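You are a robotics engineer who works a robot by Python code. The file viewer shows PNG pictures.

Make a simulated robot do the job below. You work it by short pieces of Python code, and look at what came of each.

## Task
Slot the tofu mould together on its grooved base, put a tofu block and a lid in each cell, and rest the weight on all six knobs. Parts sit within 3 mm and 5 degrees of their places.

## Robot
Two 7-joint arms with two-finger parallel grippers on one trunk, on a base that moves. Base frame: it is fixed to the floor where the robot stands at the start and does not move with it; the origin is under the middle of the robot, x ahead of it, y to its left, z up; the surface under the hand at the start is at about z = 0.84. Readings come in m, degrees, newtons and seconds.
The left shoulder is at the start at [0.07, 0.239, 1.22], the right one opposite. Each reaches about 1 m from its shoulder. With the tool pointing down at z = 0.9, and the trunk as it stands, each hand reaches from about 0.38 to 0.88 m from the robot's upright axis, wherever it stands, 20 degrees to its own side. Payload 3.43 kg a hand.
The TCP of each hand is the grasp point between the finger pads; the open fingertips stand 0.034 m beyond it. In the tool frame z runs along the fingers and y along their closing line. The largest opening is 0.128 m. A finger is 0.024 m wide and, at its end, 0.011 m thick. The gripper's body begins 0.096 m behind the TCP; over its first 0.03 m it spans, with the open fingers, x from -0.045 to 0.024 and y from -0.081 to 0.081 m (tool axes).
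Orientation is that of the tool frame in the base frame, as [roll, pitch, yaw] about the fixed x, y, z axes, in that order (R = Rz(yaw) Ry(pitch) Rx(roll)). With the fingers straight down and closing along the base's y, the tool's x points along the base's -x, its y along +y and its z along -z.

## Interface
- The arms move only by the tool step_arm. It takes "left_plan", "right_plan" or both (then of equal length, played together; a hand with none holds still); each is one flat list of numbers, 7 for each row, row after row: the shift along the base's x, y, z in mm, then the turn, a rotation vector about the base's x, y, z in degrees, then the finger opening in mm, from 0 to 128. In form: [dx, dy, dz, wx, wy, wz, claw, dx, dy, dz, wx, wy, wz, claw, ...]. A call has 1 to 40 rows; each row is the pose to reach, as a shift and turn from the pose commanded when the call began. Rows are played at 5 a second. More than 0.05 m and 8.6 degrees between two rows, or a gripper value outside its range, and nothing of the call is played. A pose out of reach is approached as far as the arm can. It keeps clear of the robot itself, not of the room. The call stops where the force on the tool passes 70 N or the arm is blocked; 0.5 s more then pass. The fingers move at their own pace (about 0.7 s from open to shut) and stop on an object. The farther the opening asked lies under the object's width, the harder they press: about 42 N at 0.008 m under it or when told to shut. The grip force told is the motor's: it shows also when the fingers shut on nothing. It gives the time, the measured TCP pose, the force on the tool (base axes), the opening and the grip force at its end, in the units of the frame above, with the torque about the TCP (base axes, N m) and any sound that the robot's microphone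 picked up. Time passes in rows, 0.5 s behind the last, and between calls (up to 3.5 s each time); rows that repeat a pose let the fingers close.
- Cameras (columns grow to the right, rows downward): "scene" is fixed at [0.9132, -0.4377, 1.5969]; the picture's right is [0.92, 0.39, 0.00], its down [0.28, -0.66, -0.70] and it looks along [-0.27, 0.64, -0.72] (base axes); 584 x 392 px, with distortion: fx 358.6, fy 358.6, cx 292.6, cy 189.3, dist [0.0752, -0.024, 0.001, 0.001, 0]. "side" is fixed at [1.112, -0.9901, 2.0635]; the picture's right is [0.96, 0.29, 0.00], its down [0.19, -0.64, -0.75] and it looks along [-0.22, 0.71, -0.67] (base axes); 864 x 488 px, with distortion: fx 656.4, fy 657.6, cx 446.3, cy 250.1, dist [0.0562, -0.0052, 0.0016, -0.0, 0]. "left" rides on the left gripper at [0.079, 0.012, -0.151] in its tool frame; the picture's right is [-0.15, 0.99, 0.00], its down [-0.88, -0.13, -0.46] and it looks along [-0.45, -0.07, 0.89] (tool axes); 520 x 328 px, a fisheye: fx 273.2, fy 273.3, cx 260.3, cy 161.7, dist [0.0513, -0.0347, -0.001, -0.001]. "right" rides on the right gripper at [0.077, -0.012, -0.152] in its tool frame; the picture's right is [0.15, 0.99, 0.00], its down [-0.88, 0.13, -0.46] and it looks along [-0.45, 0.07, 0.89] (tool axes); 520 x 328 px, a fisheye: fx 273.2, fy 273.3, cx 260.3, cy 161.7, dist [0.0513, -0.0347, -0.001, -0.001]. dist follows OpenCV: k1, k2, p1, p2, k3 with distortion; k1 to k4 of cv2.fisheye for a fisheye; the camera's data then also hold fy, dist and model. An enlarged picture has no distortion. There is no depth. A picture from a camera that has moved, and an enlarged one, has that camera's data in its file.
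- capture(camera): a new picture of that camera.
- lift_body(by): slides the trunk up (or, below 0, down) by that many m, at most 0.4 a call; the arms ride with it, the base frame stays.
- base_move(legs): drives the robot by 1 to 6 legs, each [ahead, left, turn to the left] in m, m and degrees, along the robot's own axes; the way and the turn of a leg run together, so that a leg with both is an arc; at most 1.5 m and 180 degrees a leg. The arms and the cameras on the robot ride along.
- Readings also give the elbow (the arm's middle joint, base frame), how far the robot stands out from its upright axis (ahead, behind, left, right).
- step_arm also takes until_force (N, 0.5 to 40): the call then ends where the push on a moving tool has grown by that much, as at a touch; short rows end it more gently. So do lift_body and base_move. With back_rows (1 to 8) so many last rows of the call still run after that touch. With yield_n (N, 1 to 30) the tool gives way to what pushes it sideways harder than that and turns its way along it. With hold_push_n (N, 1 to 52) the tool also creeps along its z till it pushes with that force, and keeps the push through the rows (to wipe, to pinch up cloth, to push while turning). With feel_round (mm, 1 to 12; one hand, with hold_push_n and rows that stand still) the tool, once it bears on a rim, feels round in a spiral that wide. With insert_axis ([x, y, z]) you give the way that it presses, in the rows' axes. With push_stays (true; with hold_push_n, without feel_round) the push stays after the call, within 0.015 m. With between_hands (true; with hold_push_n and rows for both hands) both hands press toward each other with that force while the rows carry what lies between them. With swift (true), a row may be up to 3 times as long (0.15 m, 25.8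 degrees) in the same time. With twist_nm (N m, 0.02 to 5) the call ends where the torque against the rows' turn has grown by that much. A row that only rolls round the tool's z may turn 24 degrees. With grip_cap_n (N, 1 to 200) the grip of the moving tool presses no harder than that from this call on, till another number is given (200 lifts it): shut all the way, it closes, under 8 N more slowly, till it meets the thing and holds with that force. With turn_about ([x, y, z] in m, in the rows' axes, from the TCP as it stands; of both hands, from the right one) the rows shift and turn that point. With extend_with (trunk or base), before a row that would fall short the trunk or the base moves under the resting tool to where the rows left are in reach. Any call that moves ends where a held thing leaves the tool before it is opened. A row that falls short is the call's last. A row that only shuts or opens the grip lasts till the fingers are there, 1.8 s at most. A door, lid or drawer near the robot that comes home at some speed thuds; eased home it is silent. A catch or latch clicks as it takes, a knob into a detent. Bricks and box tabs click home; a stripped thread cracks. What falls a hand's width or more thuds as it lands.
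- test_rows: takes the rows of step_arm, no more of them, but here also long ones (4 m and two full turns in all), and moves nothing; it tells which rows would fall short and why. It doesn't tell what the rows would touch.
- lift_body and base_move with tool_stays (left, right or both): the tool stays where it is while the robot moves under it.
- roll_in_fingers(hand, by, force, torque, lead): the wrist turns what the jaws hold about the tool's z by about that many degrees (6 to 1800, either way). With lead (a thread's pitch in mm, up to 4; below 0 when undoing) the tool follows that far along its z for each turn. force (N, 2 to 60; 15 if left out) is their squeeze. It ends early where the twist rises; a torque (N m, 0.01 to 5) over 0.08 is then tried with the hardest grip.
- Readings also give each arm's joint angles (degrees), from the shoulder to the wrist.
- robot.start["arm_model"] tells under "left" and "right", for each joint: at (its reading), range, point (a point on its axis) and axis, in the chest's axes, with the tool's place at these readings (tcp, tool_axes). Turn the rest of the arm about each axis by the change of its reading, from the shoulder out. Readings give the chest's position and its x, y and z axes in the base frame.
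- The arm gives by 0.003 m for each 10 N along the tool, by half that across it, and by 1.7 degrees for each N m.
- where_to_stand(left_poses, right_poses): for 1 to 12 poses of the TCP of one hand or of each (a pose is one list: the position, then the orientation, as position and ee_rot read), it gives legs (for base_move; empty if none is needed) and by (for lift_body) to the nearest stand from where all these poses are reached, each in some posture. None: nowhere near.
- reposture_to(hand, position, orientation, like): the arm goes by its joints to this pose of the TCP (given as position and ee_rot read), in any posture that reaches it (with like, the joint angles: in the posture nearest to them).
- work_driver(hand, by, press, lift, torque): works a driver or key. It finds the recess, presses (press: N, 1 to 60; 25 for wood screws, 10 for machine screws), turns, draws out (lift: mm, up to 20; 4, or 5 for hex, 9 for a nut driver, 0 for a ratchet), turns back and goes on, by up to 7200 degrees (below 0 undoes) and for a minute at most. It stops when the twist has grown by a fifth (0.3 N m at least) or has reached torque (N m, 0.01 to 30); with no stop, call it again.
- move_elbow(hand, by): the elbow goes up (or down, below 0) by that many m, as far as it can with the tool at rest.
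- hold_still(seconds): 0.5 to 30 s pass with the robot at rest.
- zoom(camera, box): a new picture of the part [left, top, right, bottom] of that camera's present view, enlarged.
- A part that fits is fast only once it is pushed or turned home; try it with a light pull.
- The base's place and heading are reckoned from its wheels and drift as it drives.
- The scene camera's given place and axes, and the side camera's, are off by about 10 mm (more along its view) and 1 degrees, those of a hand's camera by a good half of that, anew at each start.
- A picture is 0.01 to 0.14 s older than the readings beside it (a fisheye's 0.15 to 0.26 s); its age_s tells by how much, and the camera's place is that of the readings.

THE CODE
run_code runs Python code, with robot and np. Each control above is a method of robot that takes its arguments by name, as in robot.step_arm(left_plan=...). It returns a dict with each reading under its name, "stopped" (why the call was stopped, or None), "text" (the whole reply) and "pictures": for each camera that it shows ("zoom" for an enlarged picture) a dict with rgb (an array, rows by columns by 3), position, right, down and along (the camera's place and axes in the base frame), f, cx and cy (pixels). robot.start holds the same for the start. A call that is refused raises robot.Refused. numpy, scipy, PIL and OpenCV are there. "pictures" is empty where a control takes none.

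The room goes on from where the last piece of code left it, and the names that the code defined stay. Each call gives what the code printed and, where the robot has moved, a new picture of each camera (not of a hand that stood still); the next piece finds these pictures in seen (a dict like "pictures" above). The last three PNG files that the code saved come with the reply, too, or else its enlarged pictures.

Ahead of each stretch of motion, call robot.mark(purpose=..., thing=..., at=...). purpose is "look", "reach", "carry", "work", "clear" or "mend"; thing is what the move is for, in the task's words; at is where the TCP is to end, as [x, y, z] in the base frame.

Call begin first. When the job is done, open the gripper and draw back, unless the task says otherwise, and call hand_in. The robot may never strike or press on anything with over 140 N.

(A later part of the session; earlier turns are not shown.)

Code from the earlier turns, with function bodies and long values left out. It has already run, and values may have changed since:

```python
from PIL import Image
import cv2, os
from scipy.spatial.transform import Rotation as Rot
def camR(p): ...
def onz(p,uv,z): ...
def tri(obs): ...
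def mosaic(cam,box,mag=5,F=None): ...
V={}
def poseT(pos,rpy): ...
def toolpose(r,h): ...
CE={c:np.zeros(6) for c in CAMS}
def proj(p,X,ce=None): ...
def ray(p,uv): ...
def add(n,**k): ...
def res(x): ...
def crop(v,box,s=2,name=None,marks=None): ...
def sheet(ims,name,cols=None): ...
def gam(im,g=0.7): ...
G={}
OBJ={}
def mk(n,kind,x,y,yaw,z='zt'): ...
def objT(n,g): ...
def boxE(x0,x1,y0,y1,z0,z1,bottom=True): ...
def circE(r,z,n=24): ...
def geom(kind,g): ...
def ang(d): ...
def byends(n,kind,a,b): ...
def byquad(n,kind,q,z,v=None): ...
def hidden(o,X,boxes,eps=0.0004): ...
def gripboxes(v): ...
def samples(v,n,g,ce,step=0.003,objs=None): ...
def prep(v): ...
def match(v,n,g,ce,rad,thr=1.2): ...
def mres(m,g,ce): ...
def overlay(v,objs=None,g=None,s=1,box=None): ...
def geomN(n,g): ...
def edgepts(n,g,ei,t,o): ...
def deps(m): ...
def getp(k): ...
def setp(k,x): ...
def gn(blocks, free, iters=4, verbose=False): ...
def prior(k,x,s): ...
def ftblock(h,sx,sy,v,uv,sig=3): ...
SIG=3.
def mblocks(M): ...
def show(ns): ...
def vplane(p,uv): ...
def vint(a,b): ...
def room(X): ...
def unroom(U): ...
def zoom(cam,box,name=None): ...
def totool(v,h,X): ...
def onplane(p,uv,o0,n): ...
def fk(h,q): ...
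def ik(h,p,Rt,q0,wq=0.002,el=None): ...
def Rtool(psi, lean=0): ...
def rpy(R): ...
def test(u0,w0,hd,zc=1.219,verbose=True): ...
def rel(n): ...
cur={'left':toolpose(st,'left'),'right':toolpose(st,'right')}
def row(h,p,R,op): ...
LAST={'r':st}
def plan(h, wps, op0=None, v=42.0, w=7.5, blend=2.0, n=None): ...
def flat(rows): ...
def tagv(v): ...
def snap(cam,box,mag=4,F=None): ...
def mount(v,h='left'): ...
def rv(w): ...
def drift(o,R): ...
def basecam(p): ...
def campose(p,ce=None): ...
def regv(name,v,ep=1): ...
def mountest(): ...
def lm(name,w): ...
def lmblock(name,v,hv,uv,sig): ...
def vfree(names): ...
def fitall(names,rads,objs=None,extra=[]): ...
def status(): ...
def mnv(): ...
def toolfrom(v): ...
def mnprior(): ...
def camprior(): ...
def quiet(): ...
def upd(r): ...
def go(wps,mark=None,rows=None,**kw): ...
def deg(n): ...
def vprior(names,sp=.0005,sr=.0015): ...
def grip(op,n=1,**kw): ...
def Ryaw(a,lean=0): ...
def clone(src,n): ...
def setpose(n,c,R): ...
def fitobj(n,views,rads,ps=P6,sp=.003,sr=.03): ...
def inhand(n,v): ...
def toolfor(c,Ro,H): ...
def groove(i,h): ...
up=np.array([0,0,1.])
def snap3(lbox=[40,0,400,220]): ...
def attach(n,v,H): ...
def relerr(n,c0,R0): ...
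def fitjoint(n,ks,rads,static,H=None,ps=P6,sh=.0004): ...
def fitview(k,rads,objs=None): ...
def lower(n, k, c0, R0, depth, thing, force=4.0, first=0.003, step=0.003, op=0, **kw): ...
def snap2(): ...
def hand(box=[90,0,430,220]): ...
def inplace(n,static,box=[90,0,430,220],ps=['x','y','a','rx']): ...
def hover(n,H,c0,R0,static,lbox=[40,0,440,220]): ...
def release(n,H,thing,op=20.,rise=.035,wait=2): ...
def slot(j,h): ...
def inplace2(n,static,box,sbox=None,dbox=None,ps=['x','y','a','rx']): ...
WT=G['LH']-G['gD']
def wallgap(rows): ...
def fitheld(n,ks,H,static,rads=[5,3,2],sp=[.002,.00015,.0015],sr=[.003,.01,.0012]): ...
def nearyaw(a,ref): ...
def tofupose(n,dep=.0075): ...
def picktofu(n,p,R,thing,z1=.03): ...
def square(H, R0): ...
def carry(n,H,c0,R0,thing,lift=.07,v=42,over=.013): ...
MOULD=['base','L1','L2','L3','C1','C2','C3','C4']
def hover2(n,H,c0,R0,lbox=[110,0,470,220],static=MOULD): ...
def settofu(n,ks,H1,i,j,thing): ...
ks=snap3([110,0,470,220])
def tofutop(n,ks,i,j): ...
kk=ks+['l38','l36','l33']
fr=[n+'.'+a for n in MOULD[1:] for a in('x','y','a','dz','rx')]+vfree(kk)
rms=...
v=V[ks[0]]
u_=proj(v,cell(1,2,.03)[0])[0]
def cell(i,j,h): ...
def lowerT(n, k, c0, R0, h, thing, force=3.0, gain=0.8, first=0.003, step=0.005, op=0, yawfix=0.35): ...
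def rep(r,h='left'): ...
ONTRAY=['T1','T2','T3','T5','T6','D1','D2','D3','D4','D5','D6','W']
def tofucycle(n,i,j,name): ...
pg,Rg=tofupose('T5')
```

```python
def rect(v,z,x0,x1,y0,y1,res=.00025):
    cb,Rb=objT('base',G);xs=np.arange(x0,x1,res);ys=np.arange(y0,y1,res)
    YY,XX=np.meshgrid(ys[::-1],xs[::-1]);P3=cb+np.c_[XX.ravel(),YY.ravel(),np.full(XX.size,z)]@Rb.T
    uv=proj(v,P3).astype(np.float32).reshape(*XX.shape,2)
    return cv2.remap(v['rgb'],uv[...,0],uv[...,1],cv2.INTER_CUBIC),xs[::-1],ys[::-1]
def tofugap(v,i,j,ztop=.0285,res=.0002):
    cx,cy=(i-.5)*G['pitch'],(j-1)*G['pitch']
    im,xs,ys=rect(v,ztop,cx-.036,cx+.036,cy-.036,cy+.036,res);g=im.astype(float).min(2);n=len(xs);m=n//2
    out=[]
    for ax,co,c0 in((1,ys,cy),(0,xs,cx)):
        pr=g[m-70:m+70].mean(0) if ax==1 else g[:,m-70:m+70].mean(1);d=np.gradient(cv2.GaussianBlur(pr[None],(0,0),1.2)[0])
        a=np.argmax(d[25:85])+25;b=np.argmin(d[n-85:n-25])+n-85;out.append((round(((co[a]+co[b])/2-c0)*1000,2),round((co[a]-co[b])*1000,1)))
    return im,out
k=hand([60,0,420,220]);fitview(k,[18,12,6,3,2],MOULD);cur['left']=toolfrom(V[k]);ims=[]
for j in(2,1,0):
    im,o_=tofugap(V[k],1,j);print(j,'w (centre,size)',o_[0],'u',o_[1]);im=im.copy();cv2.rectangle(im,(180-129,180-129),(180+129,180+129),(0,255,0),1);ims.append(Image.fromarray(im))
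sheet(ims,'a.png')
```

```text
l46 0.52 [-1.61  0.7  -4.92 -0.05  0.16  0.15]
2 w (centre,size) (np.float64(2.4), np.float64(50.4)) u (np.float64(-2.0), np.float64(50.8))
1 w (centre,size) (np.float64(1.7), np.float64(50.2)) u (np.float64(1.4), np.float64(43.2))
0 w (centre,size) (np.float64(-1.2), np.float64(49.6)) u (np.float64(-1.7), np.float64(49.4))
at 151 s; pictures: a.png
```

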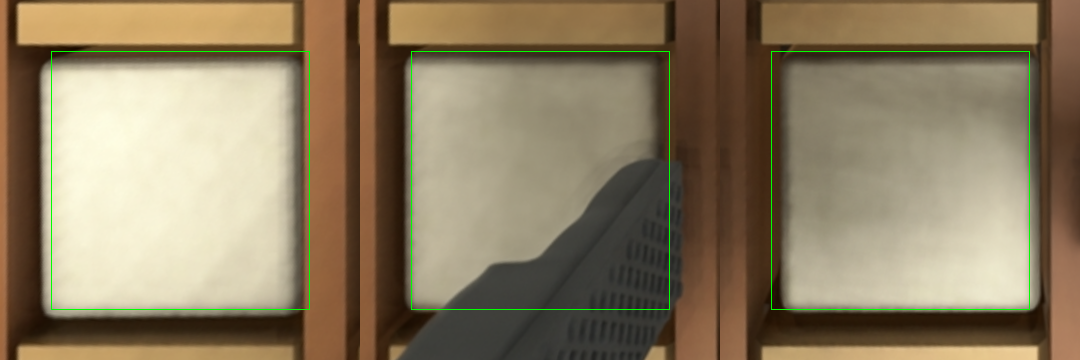

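```python
for n,(i,j,du,dw) in {'T4':(1,2,-.001,.0017),'T5':(1,1,0,.001),'T6':(1,0,0,-.0022)}.items():
    c0,R0=cell(i,j,0);setpose(n,c0+R0@[du,dw,0],R0)
def padsquare(H):
    e=Rot.from_matrix(H[1]).as_euler('xyz',degrees=True)
    return np.array([H[0][0],0.,H[0][2]]),Rot.from_euler('xyz',[180,0,90*np.round(e[2]/90)],degrees=True).as_matrix()
def fitview(k,rads,objs=None):
    for rad in rads:
        M=[m for n in (objs or OBJ) for m in [match(V[k],n,G,CE,rad)] if m]
        B=[(f,d,c_*max(1,rad/2.5)) for f,d,c_ in mblocks(M)]
        rms,sg=gn(B+vprior([k],.003,.003),vfree([k]),3)
    print(k,round(rms*SIG,2),(np.array([G[a] for a in vfree([k])])*[1000,1000,1000,57.3,57.3,57.3]).round(2))
def tofucycle(n,i,j,name,lbox):
    p,R=cur['left'];r=picktofu(n,p,R,name,z1=.012);assert .049<r['left_grip_width']<.054
    ONTRAY.remove(n)
    k,H=inplace(n,ONTRAY+MOULD,[20,0,500,220],['x','y','a']);dep=G[n+'.h']-(H[0][2]-.034);print('depth',round(dep*1000,1));assert dep>.005 and abs(H[0][0])<.004
    H,q=square(padsquare(H),cell(i,j,0)[1]);H=(H[0]+[0,0,.0008],H[1])
    if q%2: G[n+'.w1'],G[n+'.w2']=G[n+'.w2'],G[n+'.w1']
    r=carry(n,H,*cell(i,j,WT+.005),name+' to its cell');assert r['stopped'] is None and r['left_grip_width']>.049
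    ks,H1=hover2(n,H,*cell(i,j,0),lbox);e,er=relerr(n,*cell(i,j,0));assert abs(e[:2]).max()<4.5 and abs(er).max()<2.5
    hrel=WT+.0020-(H1[0][2]-.034)
    r=lowerT(n,ks[0],*cell(i,j,0),hrel,name+' down into its cell',gain=.7)
    k=hand(lbox);attach(n,k,H1);fitview(k,[24,16,10,5,3,2],MOULD);attach(n,k,H1);e,er=relerr(n,*cell(i,j,0));print('at release',e.round(2),er.round(2));cur['left']=toolfrom(V[k])
    assert e[2]<19 and np.linalg.norm(e[:2])<1.9
    release(None,None,name,op=66.,rise=.018,wait=2);c0,R0=cell(i,j,0);setpose(n,c0+R0@[e[0]/1000,e[1]/1000,0],R0);quiet()
tofucycle('T3',0,2,'fourth tofu block',[110,0,480,220])
```

```text
t 155.2 stop  [837.5 101.  904.1] F [-0.5, 0.1, 1.5] w 0.0519 4.6 q [  93   78 -122  101  -96   62   79] el [0.67 0.35 1.3 ]
   rows 14 err mm [0.93 0.69 3.63] deg [ 0.24 -0.06  0.05] []
l47 0.56 [-0.56 -2.4   0.45 -0.1  -0.07 -0.12]
 fit T3 rms 0.48 n [59] sd [0.16 0.17 0.5 ]
 in hand [ 0.38 -0.09 59.8 ] [179.91  -0.14   0.1 ]
depth 3.5
Traceback (most recent call last):
  File "code76", line 26, in <module>
    tofucycle('T3',0,2,'fourth tofu block',[110,0,480,220])
    ~~~~~~~~~^^^^^^^^^^^^^^^^^^^^^^^^^^^^^^^^^^^^^^^^^^^^^^
  File "code76", line 16, in tofucycle
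    k,H=inplace(n,ONTRAY+MOULD,[20,0,500,220],['x','y','a']);dep=G[n+'.h']-(H[0][2]-.034);print('depth',round(dep*1000,1));assert dep>.005 and abs(H[0][0])<.004
                                                                                                                                  ^^^^^^^^^^^^^^^^^^^^^^^^^^^^^^
AssertionError
at 155 s; pictures: scene, left, side, 747_zoom.png, 748_zoom.png, 749_zoom.png
```

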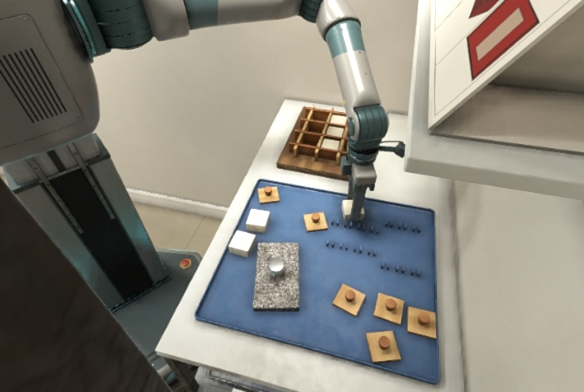

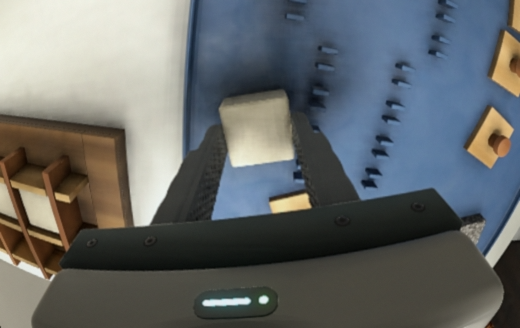

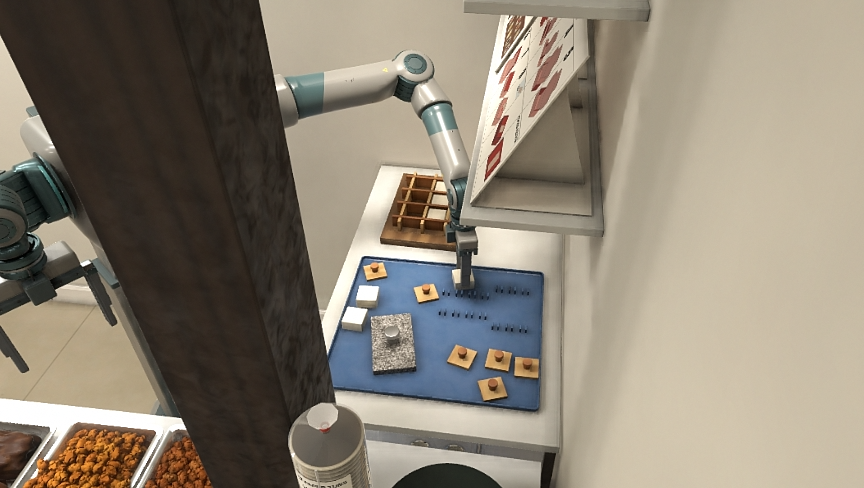

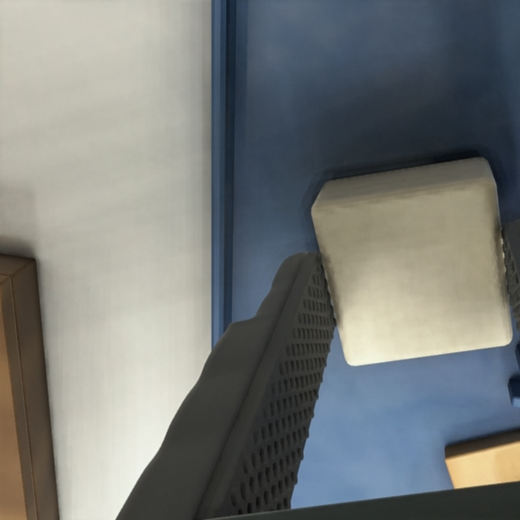

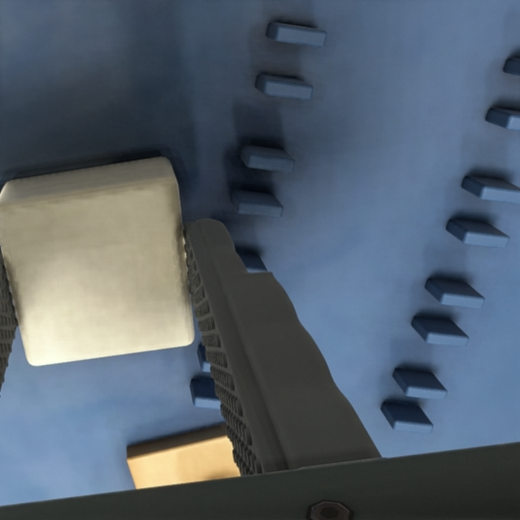

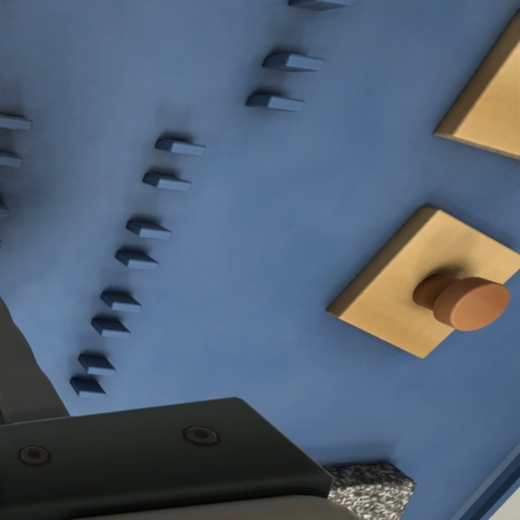

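```python
p,R=cur['left'];pg=p-up*.004
rows=[[0,0,0,0,0,0,58.],[0,0,-1.,0,0,0,58.],[0,0,-4.,0,0,0,58.],[0,0,-4.,0,0,0,58.],[0,0,-4.,0,0,0,0.],[0,0,-4.,0,0,0,0.]]
r=go([(pg,R,0)],rows=rows,mark=('mend','fourth tofu block (deeper grip)'),grip_cap_n=4.)
k,H=inplace('T3',ONTRAY+MOULD,[20,0,500,220],['x','y','a']);print('depth',(G['T3.h']-(H[0][2]-.034))*1000)
for kk in V:
    if V[kk]['cam']=='left' and V[kk]['ep']==1 and int(kk[1:])>=33:
        pt_,Rt_=toolfrom(V[kk]);v={a:V[kk][a] for a in('position','right','down','along','cam','ep')};pc,Rc=toolfrom(v);pr_,Rr2=V[kk]['tools']['left']
        print(kk,'cam',((pc-pt_)*1000).round(1),'reading',((pr_-pt_)*1000).round(1))
quiet()
```

```text
t 157.6 stop  [836.7 100.7 901.4] F [-0.1, -0.4, -0.4] w 0.0519 4.7 q [  93   77 -122  101  -96   61   79] el [0.67 0.35 1.3 ]
   rows 6 err mm [-0.45  0.39  1.3 ] deg [ 0.27 -0.07  0.16] []
l48 0.57 [ 0.26  0.53 -1.62 -0.12 -0.06 -0.1 ]
 fit T3 rms 0.45 n [59] sd [0.16 0.17 0.5 ]
 in hand [-0.04 -0.03 55.44] [179.8  -0.3   0.2]
depth 7.837276969505328
l33 cam [0.3 2.1 2.6] reading [-0.3  2.   3.4]
l35 cam [0.  3.  1.3] reading [-0.   2.3  1.1]
l36 cam [-0.1  3.5 -1.7] reading [-0.8  4.  -1.7]
l38 cam [ 1.3  2.5 -0.3] reading [-0.   3.3  1.6]
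l39 cam [1.8 0.6 1.8] reading [1.1 0.5 2. ]
l40 cam [ 0.8  1.9 -0.2] reading [-1.3  2.5  1.5]
l41 cam [ 1.9  2.5 -0.7] reading [-0.1  2.1 -1.2]
l42 cam [ 1.7  1.8 -2.4] reading [ 1.3  0.6 -1.4]
l43 cam [-0.9  3.3 -0.5] reading [-2.   2.4  1.6]
l44 cam [ 1.9  0.3 -0.1] reading [-0.2  0.8  1.2]
l45 cam [ 0.5  1.2 -0.5] reading [-1.2  1.8 -0.4]
l46 cam [ 2.  -0.4  4.7] reading [0.9 1.1 5.6]
l47 cam [ 0.4  2.5 -0.4] reading [0.  2.5 0.5]
l48 cam [-0.4 -0.4  1.7] reading [-0.6  1.4  2.2]
at 158 s; pictures: scene, left, side, q.png
```

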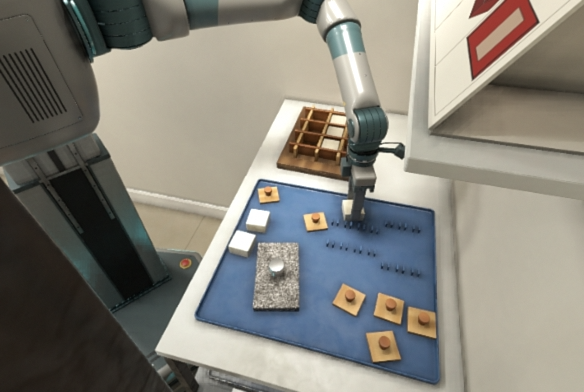

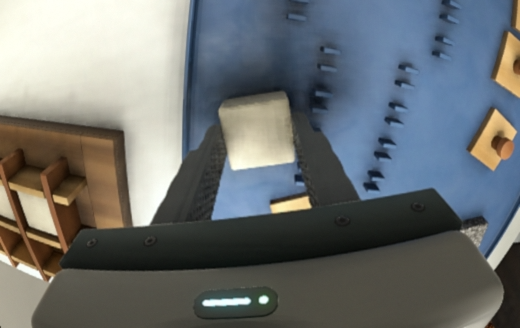

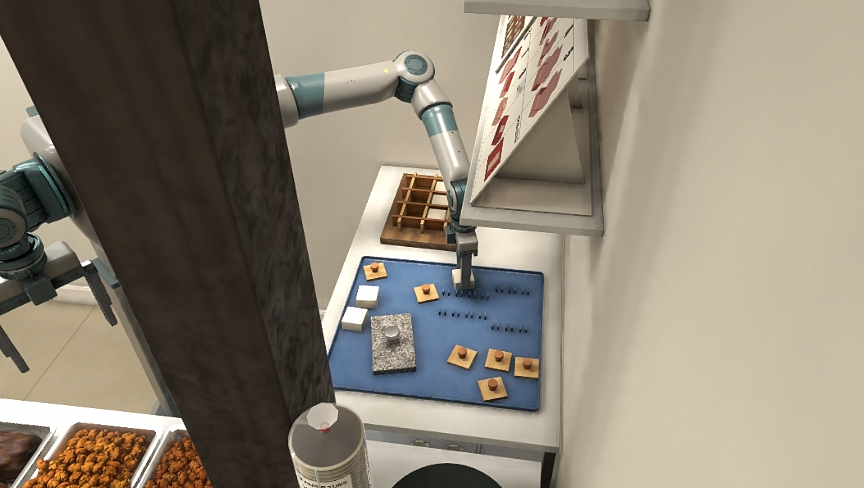

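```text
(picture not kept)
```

```python
Hkeep=H;curkeep=cur['left']
overlay(V['l46'],MOULD,s=.9,box=[0,130,1400,800]).save('a.png')
```

```text
at 158 s; pictures: a.png
```

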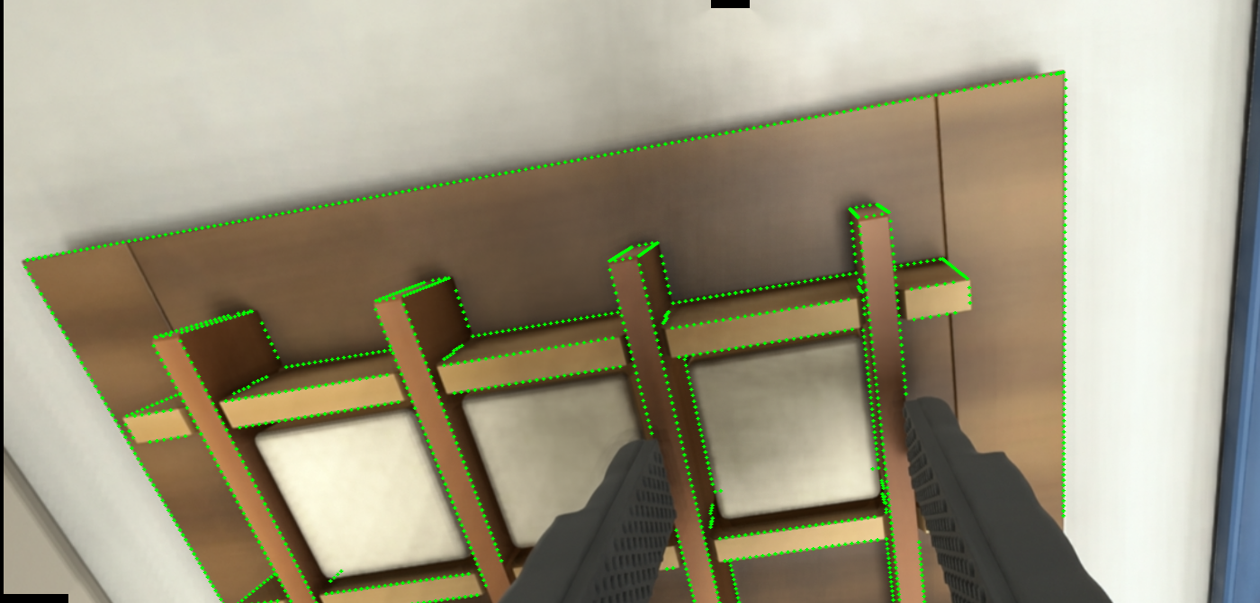

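```python
cur['left']=curkeep;H=Hkeep
def carry(n,H,c0,R0,thing,lift=.07,v=42,over=.013,**kw):
    p,R=cur['left'];pt,Rt=toolfor(c0,R0,H);d=pt-p;d[2]=0;d/=np.linalg.norm(d)
    return go([(p+up*.03,R,0,15),(p+up*lift+d*.02,R,0,28),(pt+up*over-d*.02,Rt,0),(pt+up*.007,Rt,0,22),(pt,Rt,0,10)],v=v,hold=1,mark=('carry',thing),**kw)
def tofuplace(n,H,i,j,name,lbox):
    H,q=square(padsquare(H),cell(i,j,0)[1]);H=(H[0]+[0,0,.0003],H[1])
    if q%2: G[n+'.w1'],G[n+'.w2']=G[n+'.w2'],G[n+'.w1']
    r=carry(n,H,*cell(i,j,WT+.005),name+' to its cell');assert r['stopped'] is None and r['left_grip_width']>.049
    ks,H1=hover2(n,H,*cell(i,j,0),lbox);e,er=relerr(n,*cell(i,j,0));assert abs(e[:2]).max()<4.5 and abs(er).max()<2.5
    hrel=WT+.0016-(H1[0][2]-.034)
    r=lowerT(n,ks[0],*cell(i,j,0),hrel,name+' down into its cell',gain=.8);pe=cur['left'][0]
    k=hand(lbox);attach(n,k,H1);fitview(k,[24,16,10,5,3,2],MOULD);attach(n,k,H1);e,er=relerr(n,*cell(i,j,0));print('at release',e.round(2),er.round(2));p,R=toolfrom(V[k]);cur['left']=(np.r_[p[:2],pe[2]],R)
    assert e[2]<19.5 and np.linalg.norm(e[:2])<1.9
    release(None,None,name,op=66.,rise=.018,wait=2);c0,R0=cell(i,j,0);setpose(n,c0+R0@[e[0]/1000,e[1]/1000,0],R0);quiet()
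def tofucycle(n,i,j,name,lbox):
    quiet();p,R=cur['left'];r=picktofu(n,p,R,name,z1=.012);assert .049<r['left_grip_width']<.054
    ONTRAY.remove(n)
    k,H=inplace(n,ONTRAY+MOULD,[20,0,500,220],['x','y','a']);dep=G[n+'.h']-(H[0][2]-.034);print('depth',round(dep*1000,1));assert dep>.005 and abs(H[0][0])<.004
    tofuplace(n,H,i,j,name,lbox)
quiet();tofuplace('T3',H,0,2,'fourth tofu block',[110,0,480,220])
```

```text
t 161.2 stop  [671.9 457.  959.6] F [-0.3, -0.2, -0.2] w 0.0519 4.6 q [  96  129 -110  106  -98   77   16] el [0.35 0.52 1.28]
   rows 17 err mm [0.94 0.16 1.38] deg [-0.33  0.25  0.17] []
l49 0.47 [-1.24  0.69  0.85 -0.34  0.03 -0.02]
by in-hand pose [-0.68 -0.49 43.73] [-0.68  0.31  0.15]
 rms 0.48 in hand [-0.07  0.07 56.88] [-179.95   -0.31    0.01] [0.67, 0.39, 0.38, 0.27, 0.26, 0.26, 0.47, 0.25, 1.02, 0.52, 0.25]
by pictures [-0.7  -0.6  42.51] [-0.64  0.64  0.12]
 tips over walls 28.9
t 163.2 stop stopped in row 6 (left hand): the force  [671.7 456.5 934.1] F [-0.6, -0.2, -1.3] w 0.0519 4.8 q [  98  128 -114  105  -99   74   16] el [0.35 0.52 1.27]
   rows 6 err mm [1.15 1.79 0.31] deg [ 0.52 -0.35  0.15] []
   went down by 25.5 of 27.3
l50 0.48 [-1.58 -0.17 -1.55 -0.27 -0.03 -0.05]
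at release [-0.27  1.36 13.87] [-0.38  0.3   0.22]
t 164.8 stop  [672.4 456.6 952. ] F [0.0, 0.0, 0.3] w 0.0659 0.1 q [  96  128 -111  106  -98   76   16] el [0.35 0.52 1.28]
   rows 4 err mm [ 1.24  0.45 -1.32] deg [ 0.32  0.11 -0.06] []
at 165 s; pictures: scene, left, side, q.png
```

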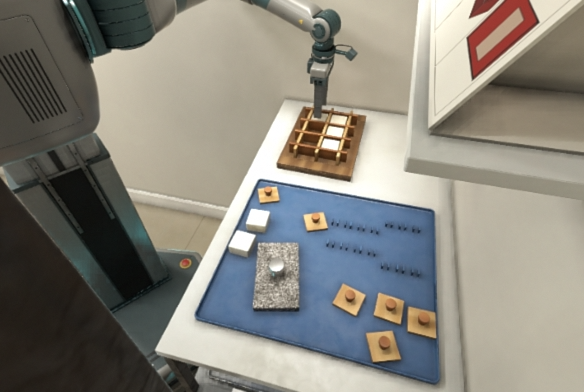

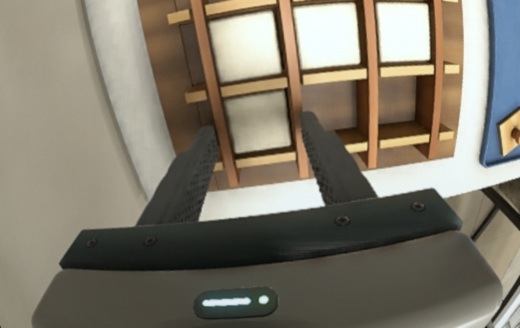

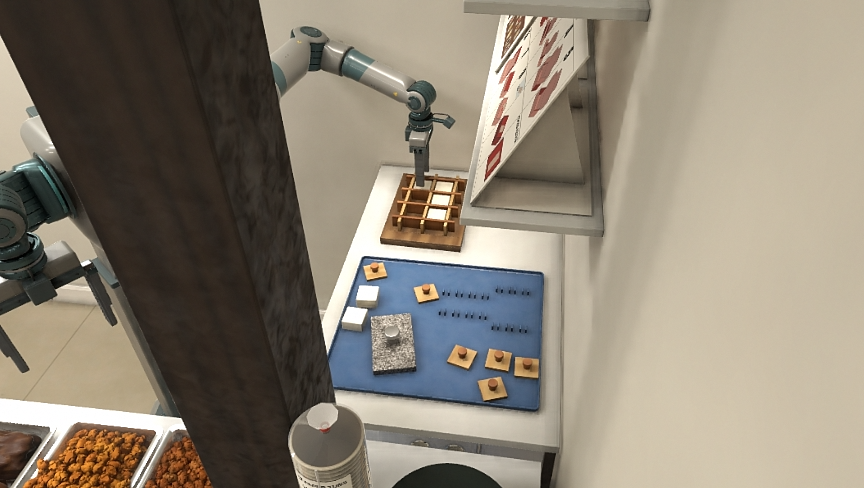

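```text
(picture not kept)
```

```python
tofucycle('T2',0,1,'fifth tofu block',[70,0,450,220])
```

```text
t 170.9 stop  [601.5   0.6 900.2] F [-0.2, -0.7, 1.4] w 0.052 5.0 q [  86   69 -123  138 -120   68  118] el [0.7  0.29 1.28]
   rows 18 err mm [ 1.71 -0.3  -1.01] deg [ 0.37  0.16 -0.07] []
l51 0.53 [-1.19 -3.43  0.79  0.19 -0.1   0.02]
 fit T2 rms 0.37 n [44] sd [0.18 0.36 0.61]
 in hand [ 0.42 -1.25 55.65] [179.46   0.    -0.17]
depth 7.9
t 174.4 stop  [669.5 392.7 960.4] F [-0.5, 0.7, -0.5] w 0.052 4.6 q [  94  125 -111  114  -99   75   27] el [0.37 0.52 1.29]
   rows 17 err mm [2.   4.76 0.39] deg [-0.24  0.31  0.04] []
l52 0.52 [-2.93 -1.2   2.58 -0.36 -0.25  0.07]
by in-hand pose [-0.73  2.24 44.06] [-0.64  0.1   0.1 ]
 rms 0.54 in hand [ 0.68  0.05 55.38] [179.99  -0.05  -0.02] [0.36, 0.52, 0.56, 0.51, 0.51, 0.27, 0.46, 0.26, 0.74, 0.26, 0.26]
by pictures [-0.45  2.2  44.62] [-0.65  0.17  0.12]
 tips over walls 29.5
t 176.4 stop stopped in row 6 (left hand): the force  [669.6 390.  935.2] F [0.1, 0.1, -0.1] w 0.052 4.2 q [  94  124 -116  113 -101   71   28] el [0.38 0.52 1.29]
   rows 6 err mm [ 1.48  0.15 -0.72] deg [ 0.58  0.03 -0.  ] []
   went down by 25.2 of 27.9
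l53 0.49 [-1.21  0.62 -0.12 -0.2  -0.08  0.09]
at release [ 0.41  1.08 15.72] [-0.28  0.16  0.21]
t 177.9 stop  [670.2 389.7 953. ] F [0.9, 0.3, -0.1] w 0.0658 0.1 q [  93  125 -112  114 -100   73   28] el [0.37 0.52 1.29]
   rows 4 err mm [ 2.78 -0.04  0.65] deg [ 0.13  0.04 -0.11] []
at 178 s; pictures: scene, left, side, q.png
```

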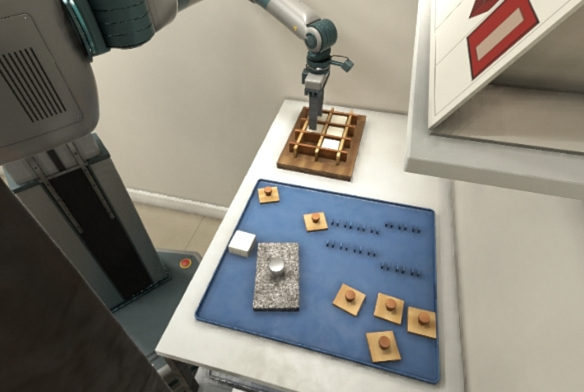

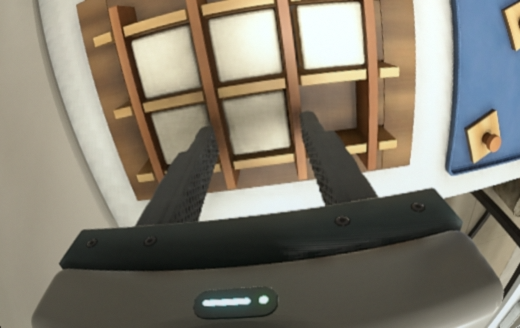

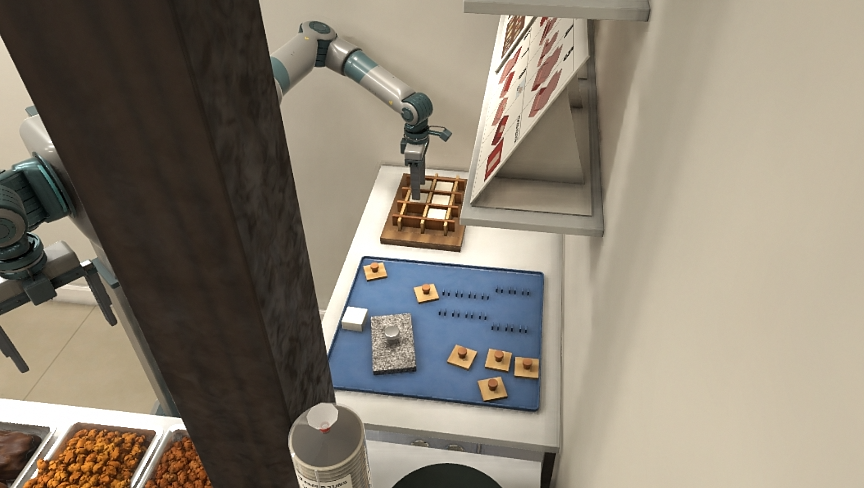

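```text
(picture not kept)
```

```python
tofucycle('T1',0,0,'sixth tofu block',[40,0,420,220])
```

```text
t 183.4 stop  [589.5 -76.4 901.5] F [0.6, -0.3, 0.7] w 0.0519 4.3 q [  84   56 -119  135 -118   70  120] el [0.73 0.2  1.27]
   rows 19 err mm [ 1.51 -0.39  0.61] deg [ 0.27  0.22 -0.29] []
l54 0.48 [-0.35 -2.08 -0.65  0.07 -0.04  0.08]
 fit T1 rms 0.44 n [59] sd [0.15 0.16 0.48]
 in hand [-0.67  0.05 56.  ] [179.69   0.19   0.1 ]
depth 7.6
t 187.4 stop  [668.5 325.7 958.8] F [0.2, 0.2, -1.0] w 0.0519 4.5 q [  92  121 -111  123 -102   74   40] el [0.4  0.52 1.29]
   rows 18 err mm [ 1.13  2.62 -0.97] deg [-0.16 -0.43  0.08] []
l55 0.63 [-1.2  -4.35 -1.14  0.46  0.12 -0.13]
by in-hand pose [-0.41  0.22 39.52] [ 0.32 -0.38 -0.05]
 rms 0.62 in hand [-0.45  0.05 55.33] [179.98   0.18   0.02] [0.48, 0.46, 0.25, 1.04, 0.45, 0.29, 0.28, 1.21, 0.48, 1.3, 0.65]
by pictures [-0.21  0.26 40.78] [ 0.18 -0.54 -0.08]
 tips over walls 25.7
t 189.2 stop  [668.2 325.1 936.2] F [0.1, 0.1, -1.2] w 0.0519 4.8 q [  94  120 -116  121 -104   71   40] el [0.41 0.52 1.29]
   rows 6 err mm [1.14 2.47 1.16] deg [-0.48 -0.09 -0.01] []
   went down by 22.6 of 24.1
l56 0.65 [-1.08 -3.35 -1.91  0.47  0.17 -0.  ]
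at release [-0.76  0.64 16.22] [ 0.19 -0.53 -0.09]
t 190.7 stop  [668.5 325.1 954.1] F [-0.2, 0.1, 0.5] w 0.0658 0.1 q [  93  121 -113  122 -102   73   40] el [0.4  0.52 1.3 ]
   rows 4 err mm [1.84 1.95 1.62] deg [-0.36 -0.01  0.09] []
at 191 s; pictures: scene, left, side, q.png
```

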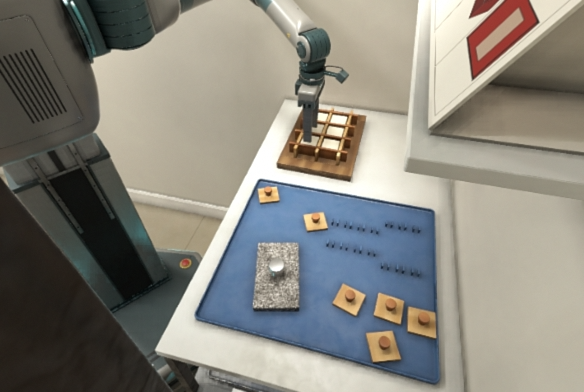

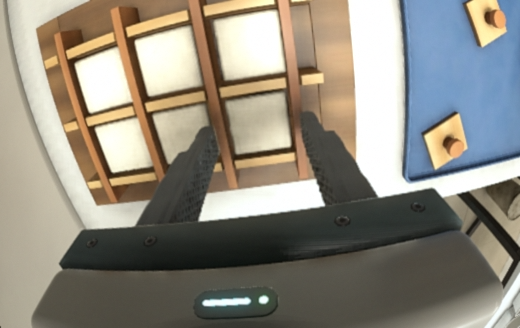

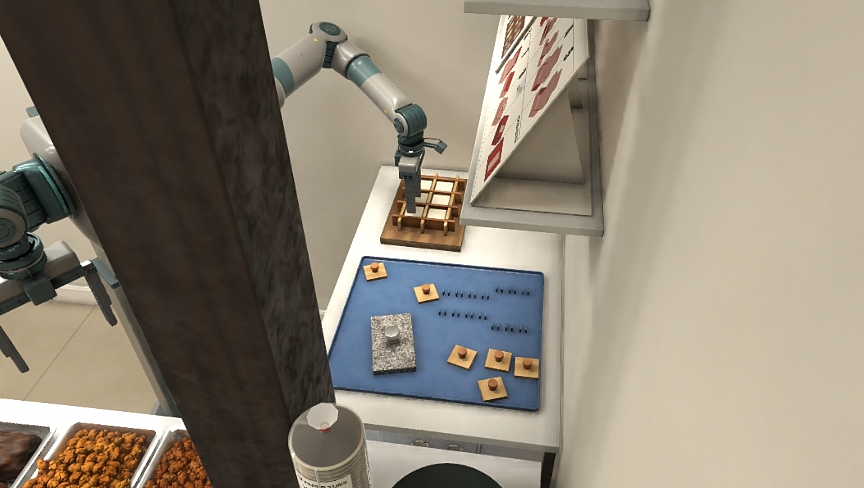

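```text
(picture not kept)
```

```python
curkeep=cur['left']
ks=snap3([20,0,400,220]);k=ks[0];fitview(k,[24,16,10,5,3,2],MOULD)
b0=objT('base',G);fitobj('base',ks[1:],[3,2],['x','y','a']);print('base moved',relerr('base',*b0));setpose('base',*b0)
kk=ks+['l56','l55','l53','l52','l50','l49'];fr=[n+'.'+a for n in MOULD[1:] for a in('x','y','a','dz','rx')]+vfree(kk)
for rad in(5,3,2):
    M=[m for k_ in kk for n in MOULD for m in [match(V[k_],n,G,CE,rad)] if m]
    rms,sg=gn(mblocks(M)+vprior(kk,.003,.003)+[prior(a,G[a],.0005 if a[-1] in 'xyz' and a[-2:]!='rx' else .005) for a in fr if a[0]!='v'],fr,3)
print(rms*SIG)
for n,t in[('L1',groove(0,-G['gD'])),('L2',groove(1,-G['gD'])),('L3',groove(2,-G['gD'])),('C1',slot(0,0)),('C4',slot(1,0)),('C3',slot(2,0)),('C2',slot(3,0))]: print(n,*[a.round(2) for a in relerr(n,*t)])
res_=.00025;im,xs,ys=rect(V[k],.028,-.075,.075,-.108,.108,res_);im=im.copy()
for i in(0,1):
    for j in(0,1,2):
        cy,cx=(xs[0]-(i-.5)*G['pitch'])/res_,(ys[0]-(j-1)*G['pitch'])/res_;h_=.0258/res_
        cv2.rectangle(im,(int(round(cx-h_)),int(round(cy-h_))),(int(round(cx+h_)),int(round(cy+h_))),(0,255,0),1)
Image.fromarray(im).save('a.png');cur['left']=curkeep
```

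```text
l57 0.61 [-0.65 -2.96 -4.39  0.15  0.07 -0.07]
 fit base rms 0.42 n [534, 368] sd [0.09 0.13 0.05]
base moved (array([ 0.0497, -0.3872,  0.    ]), array([ 0.    ,  0.    , -0.0627]))
0.47242396735722547
L1 [-0.02  0.57 -0.02] [0.15 0.04 0.01]
L2 [-0.32  0.72 -0.34] [0.26 0.12 0.01]
L3 [ 0.06  0.17 -0.87] [-0.28 -0.19 -0.01]
C1 [-0.37 -0.29  1.62] [-0.19  0.19 -0.12]
C4 [-0.74  0.16  1.18] [0.17 0.07 0.  ]
C3 [-0.63 -0.14  2.  ] [-0.08 -0.07 -0.04]
C2 [-0.87 -0.9   2.21] [0.37 0.27 0.05]
at 191 s; pictures: a.png
```

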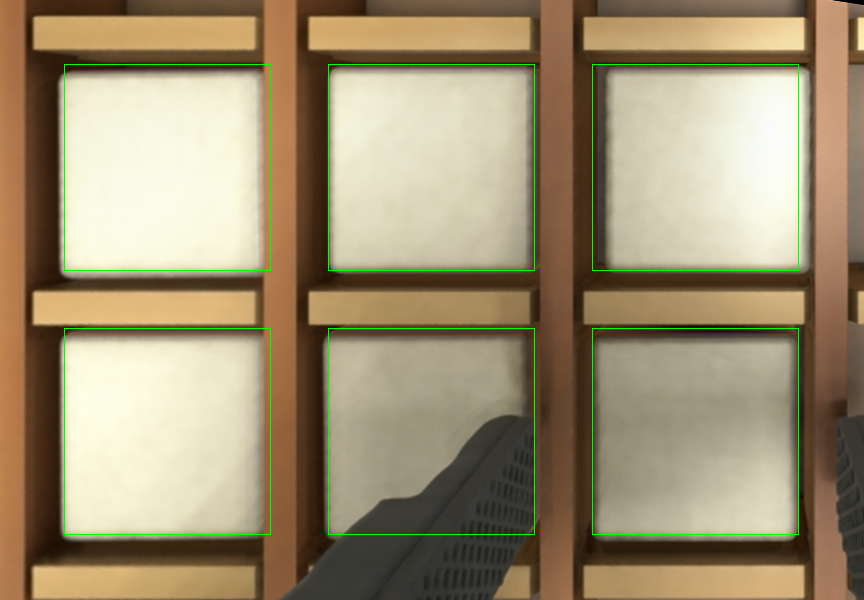

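```python
p,R=cur['left'];c0,R0=cell(1,0,0);Rn=Ryaw(7.1)
pn=c0+R0@[0,-.003,0]+up*(.0295+.034+.003)
r=go([(np.r_[pn[:2],p[2]-.004],Rn,1,22),(pn,Rn,1,10)],hold=1,mark=('mend','third tofu block (centre it in its cell)'))
k=hand([90,0,450,220]);fitview(k,[24,16,10,5,3,2],MOULD);cur['left']=toolfrom(V[k]);print('tip',((cur['left'][0]-up*.034-c0)@R0*1000).round(1))
def cellview(v,i,j,z=.028,res_=.0002):
    cx,cy=(i-.5)*G['pitch'],(j-1)*G['pitch'];im,xs,ys=rect(v,z,cx-.04,cx+.04,cy-.04,cy+.04,res_);im=im.copy();h_=int(.0258/res_)
    cv2.rectangle(im,(200-h_,200-h_),(200+h_,200+h_),(0,255,0),1);return Image.fromarray(im)
cellview(V[k],1,0).save('a.png')
```

```text
t 192.8 stop  [734.1 318.6 933.4] F [-0.2, -0.4, 8.8] w 0.0352 0.5 q [  97  112 -118  110 -100   70   37] el [0.47 0.5  1.29]
   rows 8 err mm [1.51 0.87 5.82] deg [-0.91  0.15 -0.13] []
l58 0.61 [-2.28 -1.86 -0.8  -0.03 -0.01  0.  ]
tip [ 0.8 -2.3 33.3]
at 195 s; pictures: scene, left, side, a.png
```

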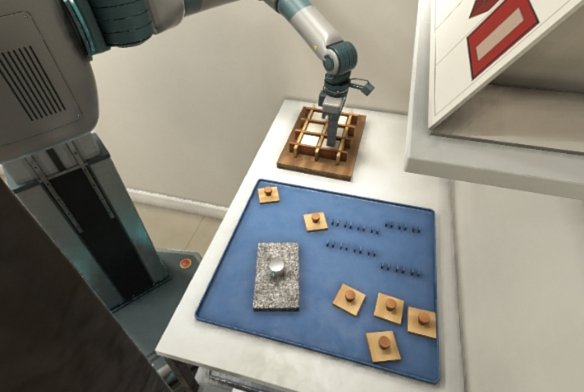

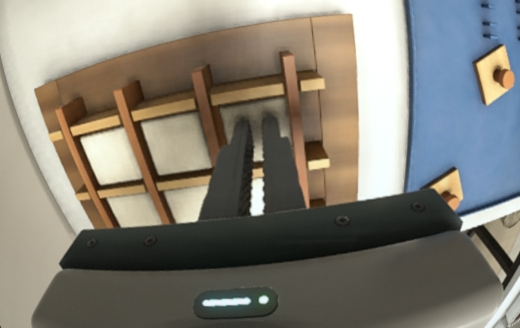

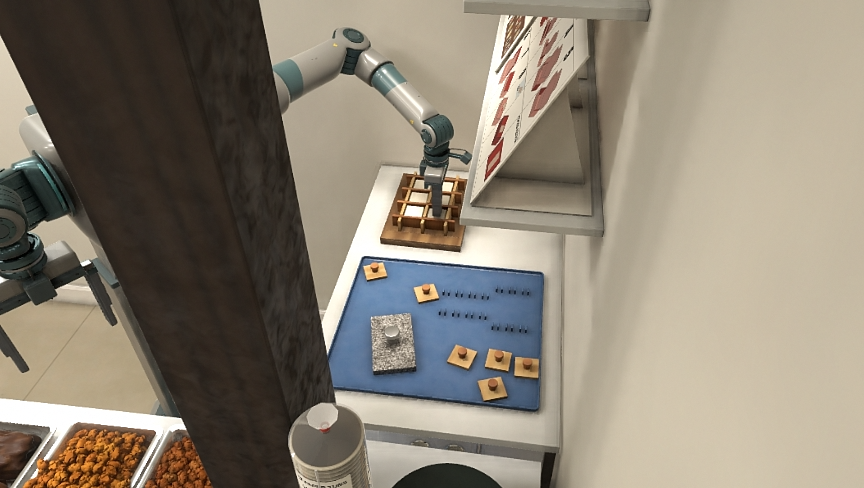

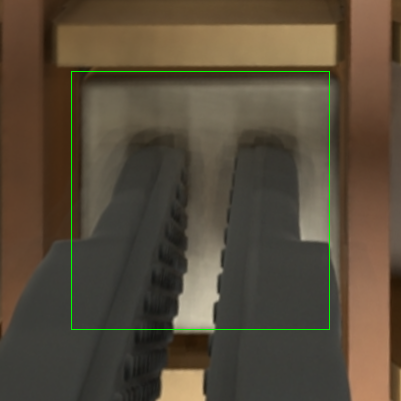

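```python
d=R0[:,1]
rows=[[0,0,-2.5,0,0,0,1.]]+[[0,0,-3.,0,0,0,1.]]*3+[[float(d[0]*s),float(d[1]*s),-3.,0,0,0,1.] for s in(1,2,3,3)]
p,R=cur['left'];robot.mark(purpose='mend',thing='third tofu block (slide it to the middle of its cell)',at=(p+d*.003-up*.004).tolist())
r=robot.step_arm(left_plan=flat(rows),hold_push_n=3.);upd(r);rep(r);print(r['text'][:200])
k=hand([90,0,450,220]);fitview(k,[24,16,10,5,3,2],MOULD);cur['left']=toolfrom(V[k]);print('tip',((cur['left'][0]-up*.034-c0)@R0*1000).round(1))
cellview(V[k],1,0).save('a.png')
```

```text
t 196.5 stop  [735.7 321.9 928.2] F [0.1, -0.4, 2.4] w 0.0 4.0 q [  96  112 -119  110 -100   69   37] el [0.47 0.5  1.29]
clock: 196.5
left_position: [0.6803, 0.4266, 0.9282]
left_ee_rot: [179.4, 0.1, 7.0]
left_contact_force: [0.1, -0.4, 2.4]
left_torque: [-0.04, -0.05, -0.01]
left_grip_width: 0.0
left_grip_force: 4.0
le
l59 0.59 [-0.53 -4.74 -0.31  0.24  0.02 -0.13]
tip [ 1.7 -2.5 31.6]
at 197 s; pictures: scene, side, a.png
```

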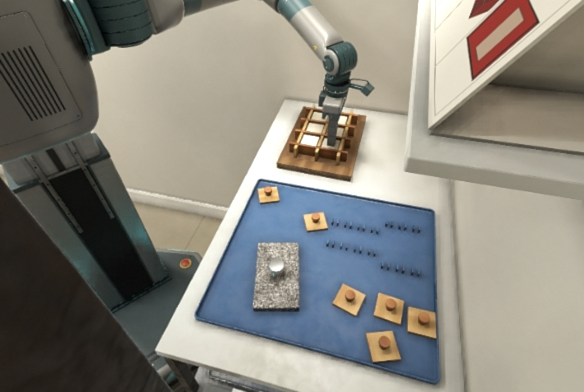

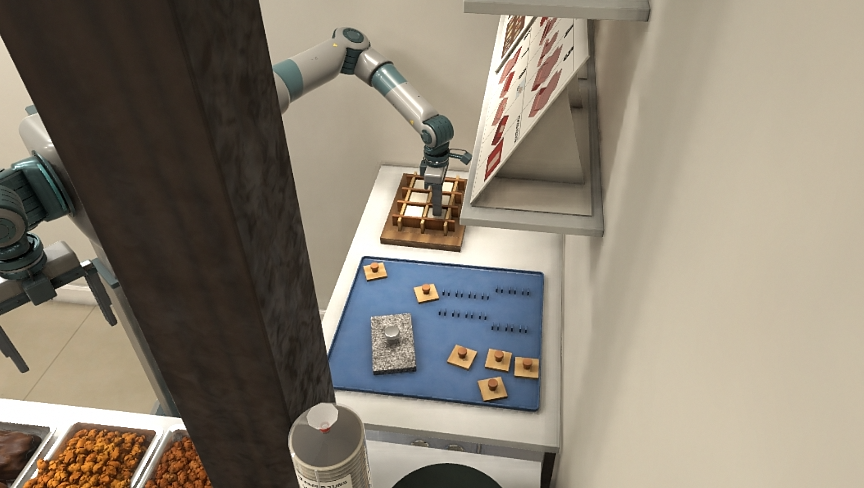

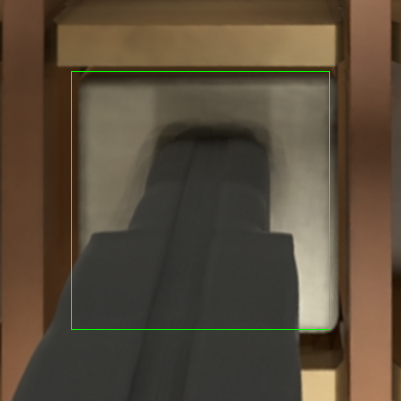

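```python
rows=[[float(d[0]*s),float(d[1]*s),0.,0,0,0,1.] for s in(1,2,2.7,2.7)]
r=robot.step_arm(left_plan=flat(rows),hold_push_n=3.);upd(r);rep(r)
k=hand([90,0,450,220]);fitview(k,[24,16,10,5,3,2],MOULD);cur['left']=toolfrom(V[k]);print('tip',((cur['left'][0]-up*.034-c0)@R0*1000).round(1))
cellview(V[k],1,0).save('a.png')
```

```text
t 197.5 stop  [735.2 324.7 927.6] F [0.7, -1.7, 2.4] w 0.0 4.2 q [  96  112 -119  110 -100   69   36] el [0.47 0.5  1.29]
l60 0.79 [ 2.27 -2.13  4.56  0.01  0.58 -0.02]
tip [ 1.7  3.3 36.4]
at 198 s; pictures: scene, side, a.png
```

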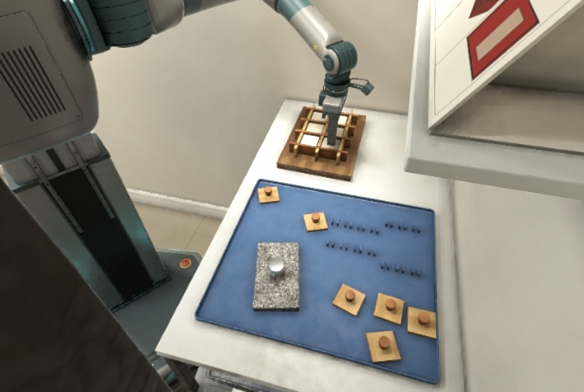

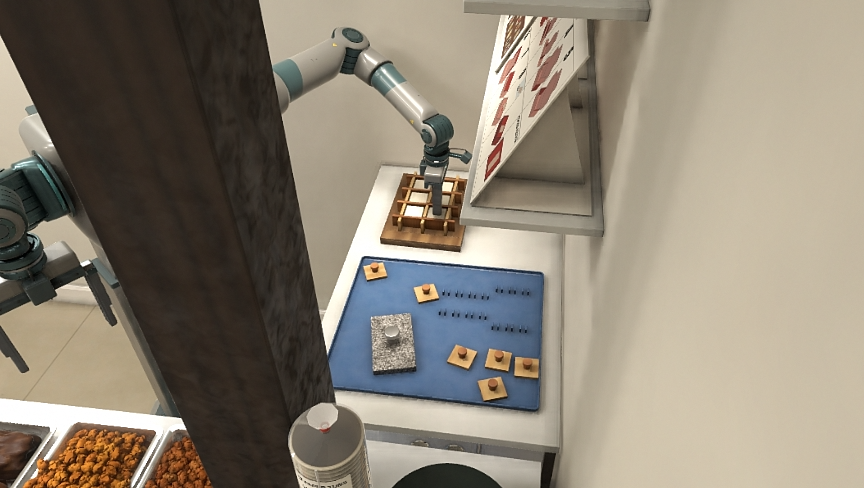

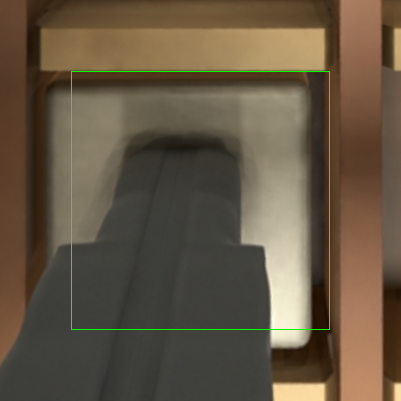

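```python
def setview(k,p,R):
    # set the view's correction so that the tool is at (p,R)
    v=V[k];m=mnv();o=p+R@m[:3];Rc=R@rv(m[3:]);e=np.r_[o-np.array(v['position']),Rot.from_matrix(Rc@camR(v).T).as_rotvec()]
    for i in range(6): G['v%s.%d'%(k,i)]=e[i]
p59,R59=toolfrom(V['l59']);setview(k,p59+d*.002,R59);fitview(k,[8,5,3,2],MOULD);cur['left']=toolfrom(V[k]);print('tip',((cur['left'][0]-up*.034-c0)@R0*1000).round(1))
sheet([cellview(V[k],1,0),overlay(V[k],MOULD,s=.5,box=[0,0,1200,800])],'a.png')
```

```text
l60 0.55 [ 0.16 -4.45  0.66 -0.1  -0.08  0.01]
tip [ 1.   0.7 31.6]
at 198 s; pictures: a.png
```

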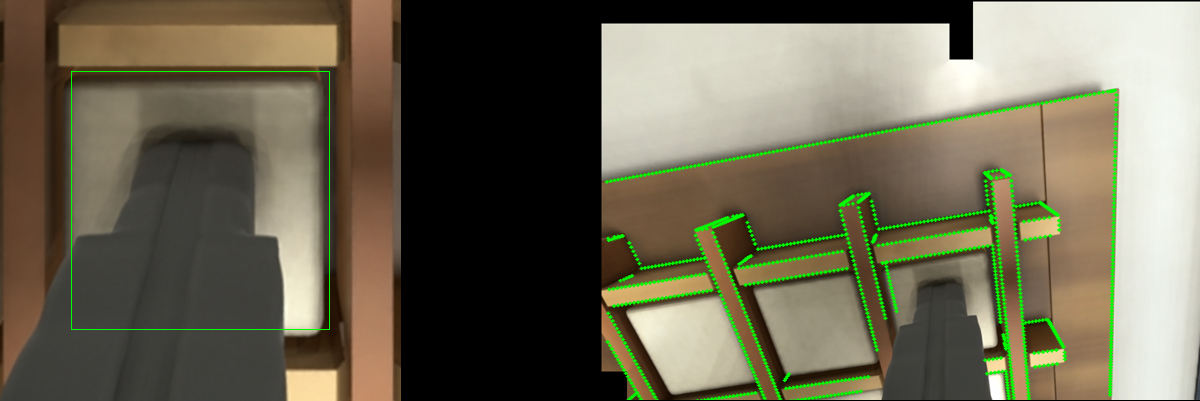

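```python
c0,R0=cell(1,0,0);setpose('T6',c0+R0@[-.0005,.0012,0],R0)
def fitview(k,rads,objs=None,inits=None):
    # try the reported pose and any expected poses; keep the best lock
    best=None;keys=vfree([k])
    starts=[None]+([EXP['p']] if EXP.get('p') is not None else [])
    for s in starts:
        if s is None:
            for a in keys: G[a]=0.
        else: setview(k,*s)
        for rad in (rads if s is None else [12,8,5,3,2]):
            M=[m for n in (objs or OBJ) for m in [match(V[k],n,G,CE,rad)] if m]
            rms,sg=gn([(f,d_,c_*max(1,rad/2.5)) for f,d_,c_ in mblocks(M)]+vprior([k],.003,.003),keys,3)
        score=sum((m['w']/(1+(mres(m,G,CE)/np.maximum(m['w'],.1)/.8)**2)).sum() for m in M)
        if best is None or score>best[0]: best=(score,rms,[G[a] for a in keys])
    for a,x in zip(keys,best[2]): G[a]=x
    print(k,round(best[1]*SIG,2),(np.array(best[2])*[1000,1000,1000,57.3,57.3,57.3]).round(2))
EXP={}
_go=go
def go(wps,**kw):
    r=_go(wps,**kw);EXP['p']=(wps[-1][0],wps[-1][1]) if r['stopped'] is None else None;return r
def lidpose(n,ref=7.1,lean=0):
    c,Ro=objT(n,G);R=Ryaw(nearyaw(deg(n),ref),lean);return c+up*.025-R[:,2]*(.034-.009),R
def picklid(n,name,ref=7.1,lean=0,off=None,z1=.012):
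    p,R=cur['left'];pg,Rg=lidpose(n,ref,lean);d=pg-p;d[2]=0;d/=np.linalg.norm(d);ax=-Rg[:,2]
    off=-d*.025 if off is None else off
    rows=plan('left',[(p+up*z1+d*.03,R,38),(pg+ax*.055+off,Rg,38),(pg+ax*.022+off*.12,Rg,38,22),(pg,Rg,38,12)],v=47);rows+=[rows[-1]]+[rows[-1][:6]+[0.]]*2
    assert wallgap(rows)>6
    return go([(pg,Rg,0)],rows=rows,mark=('reach',name),grip_cap_n=15.)
p,R=cur['left']
go([(p+up*.028,R,1,20)],blend=1.0,mark=('clear','third tofu block'));cur['left']=(p+up*.028,R)
r=picklid('D1','first lid',off=unroom([.028,.015,0]),z1=.004)
```

```text
t 198.6 stop  [735.6 326.1 954.8] F [0.3, -0.7, 0.3] w 0.0 5.1 q [  95  113 -113  111  -98   74   36] el [0.46 0.5  1.29]
   rows 3 err mm [ 0.78  2.82 -1.15] deg [ 0.04  0.22 -0.03] []
t 203.0 stop  [597.6 108.  892.3] F [-0.3, 0.3, 0.0] w 0.0206 12.3 q [  87   88 -129  140 -125   65  123] el [0.61 0.41 1.29]
   rows 14 err mm [ 2.29  4.38 -1.7 ] deg [0.1  0.16 0.08] []
at 203 s; pictures: scene, left, side
```

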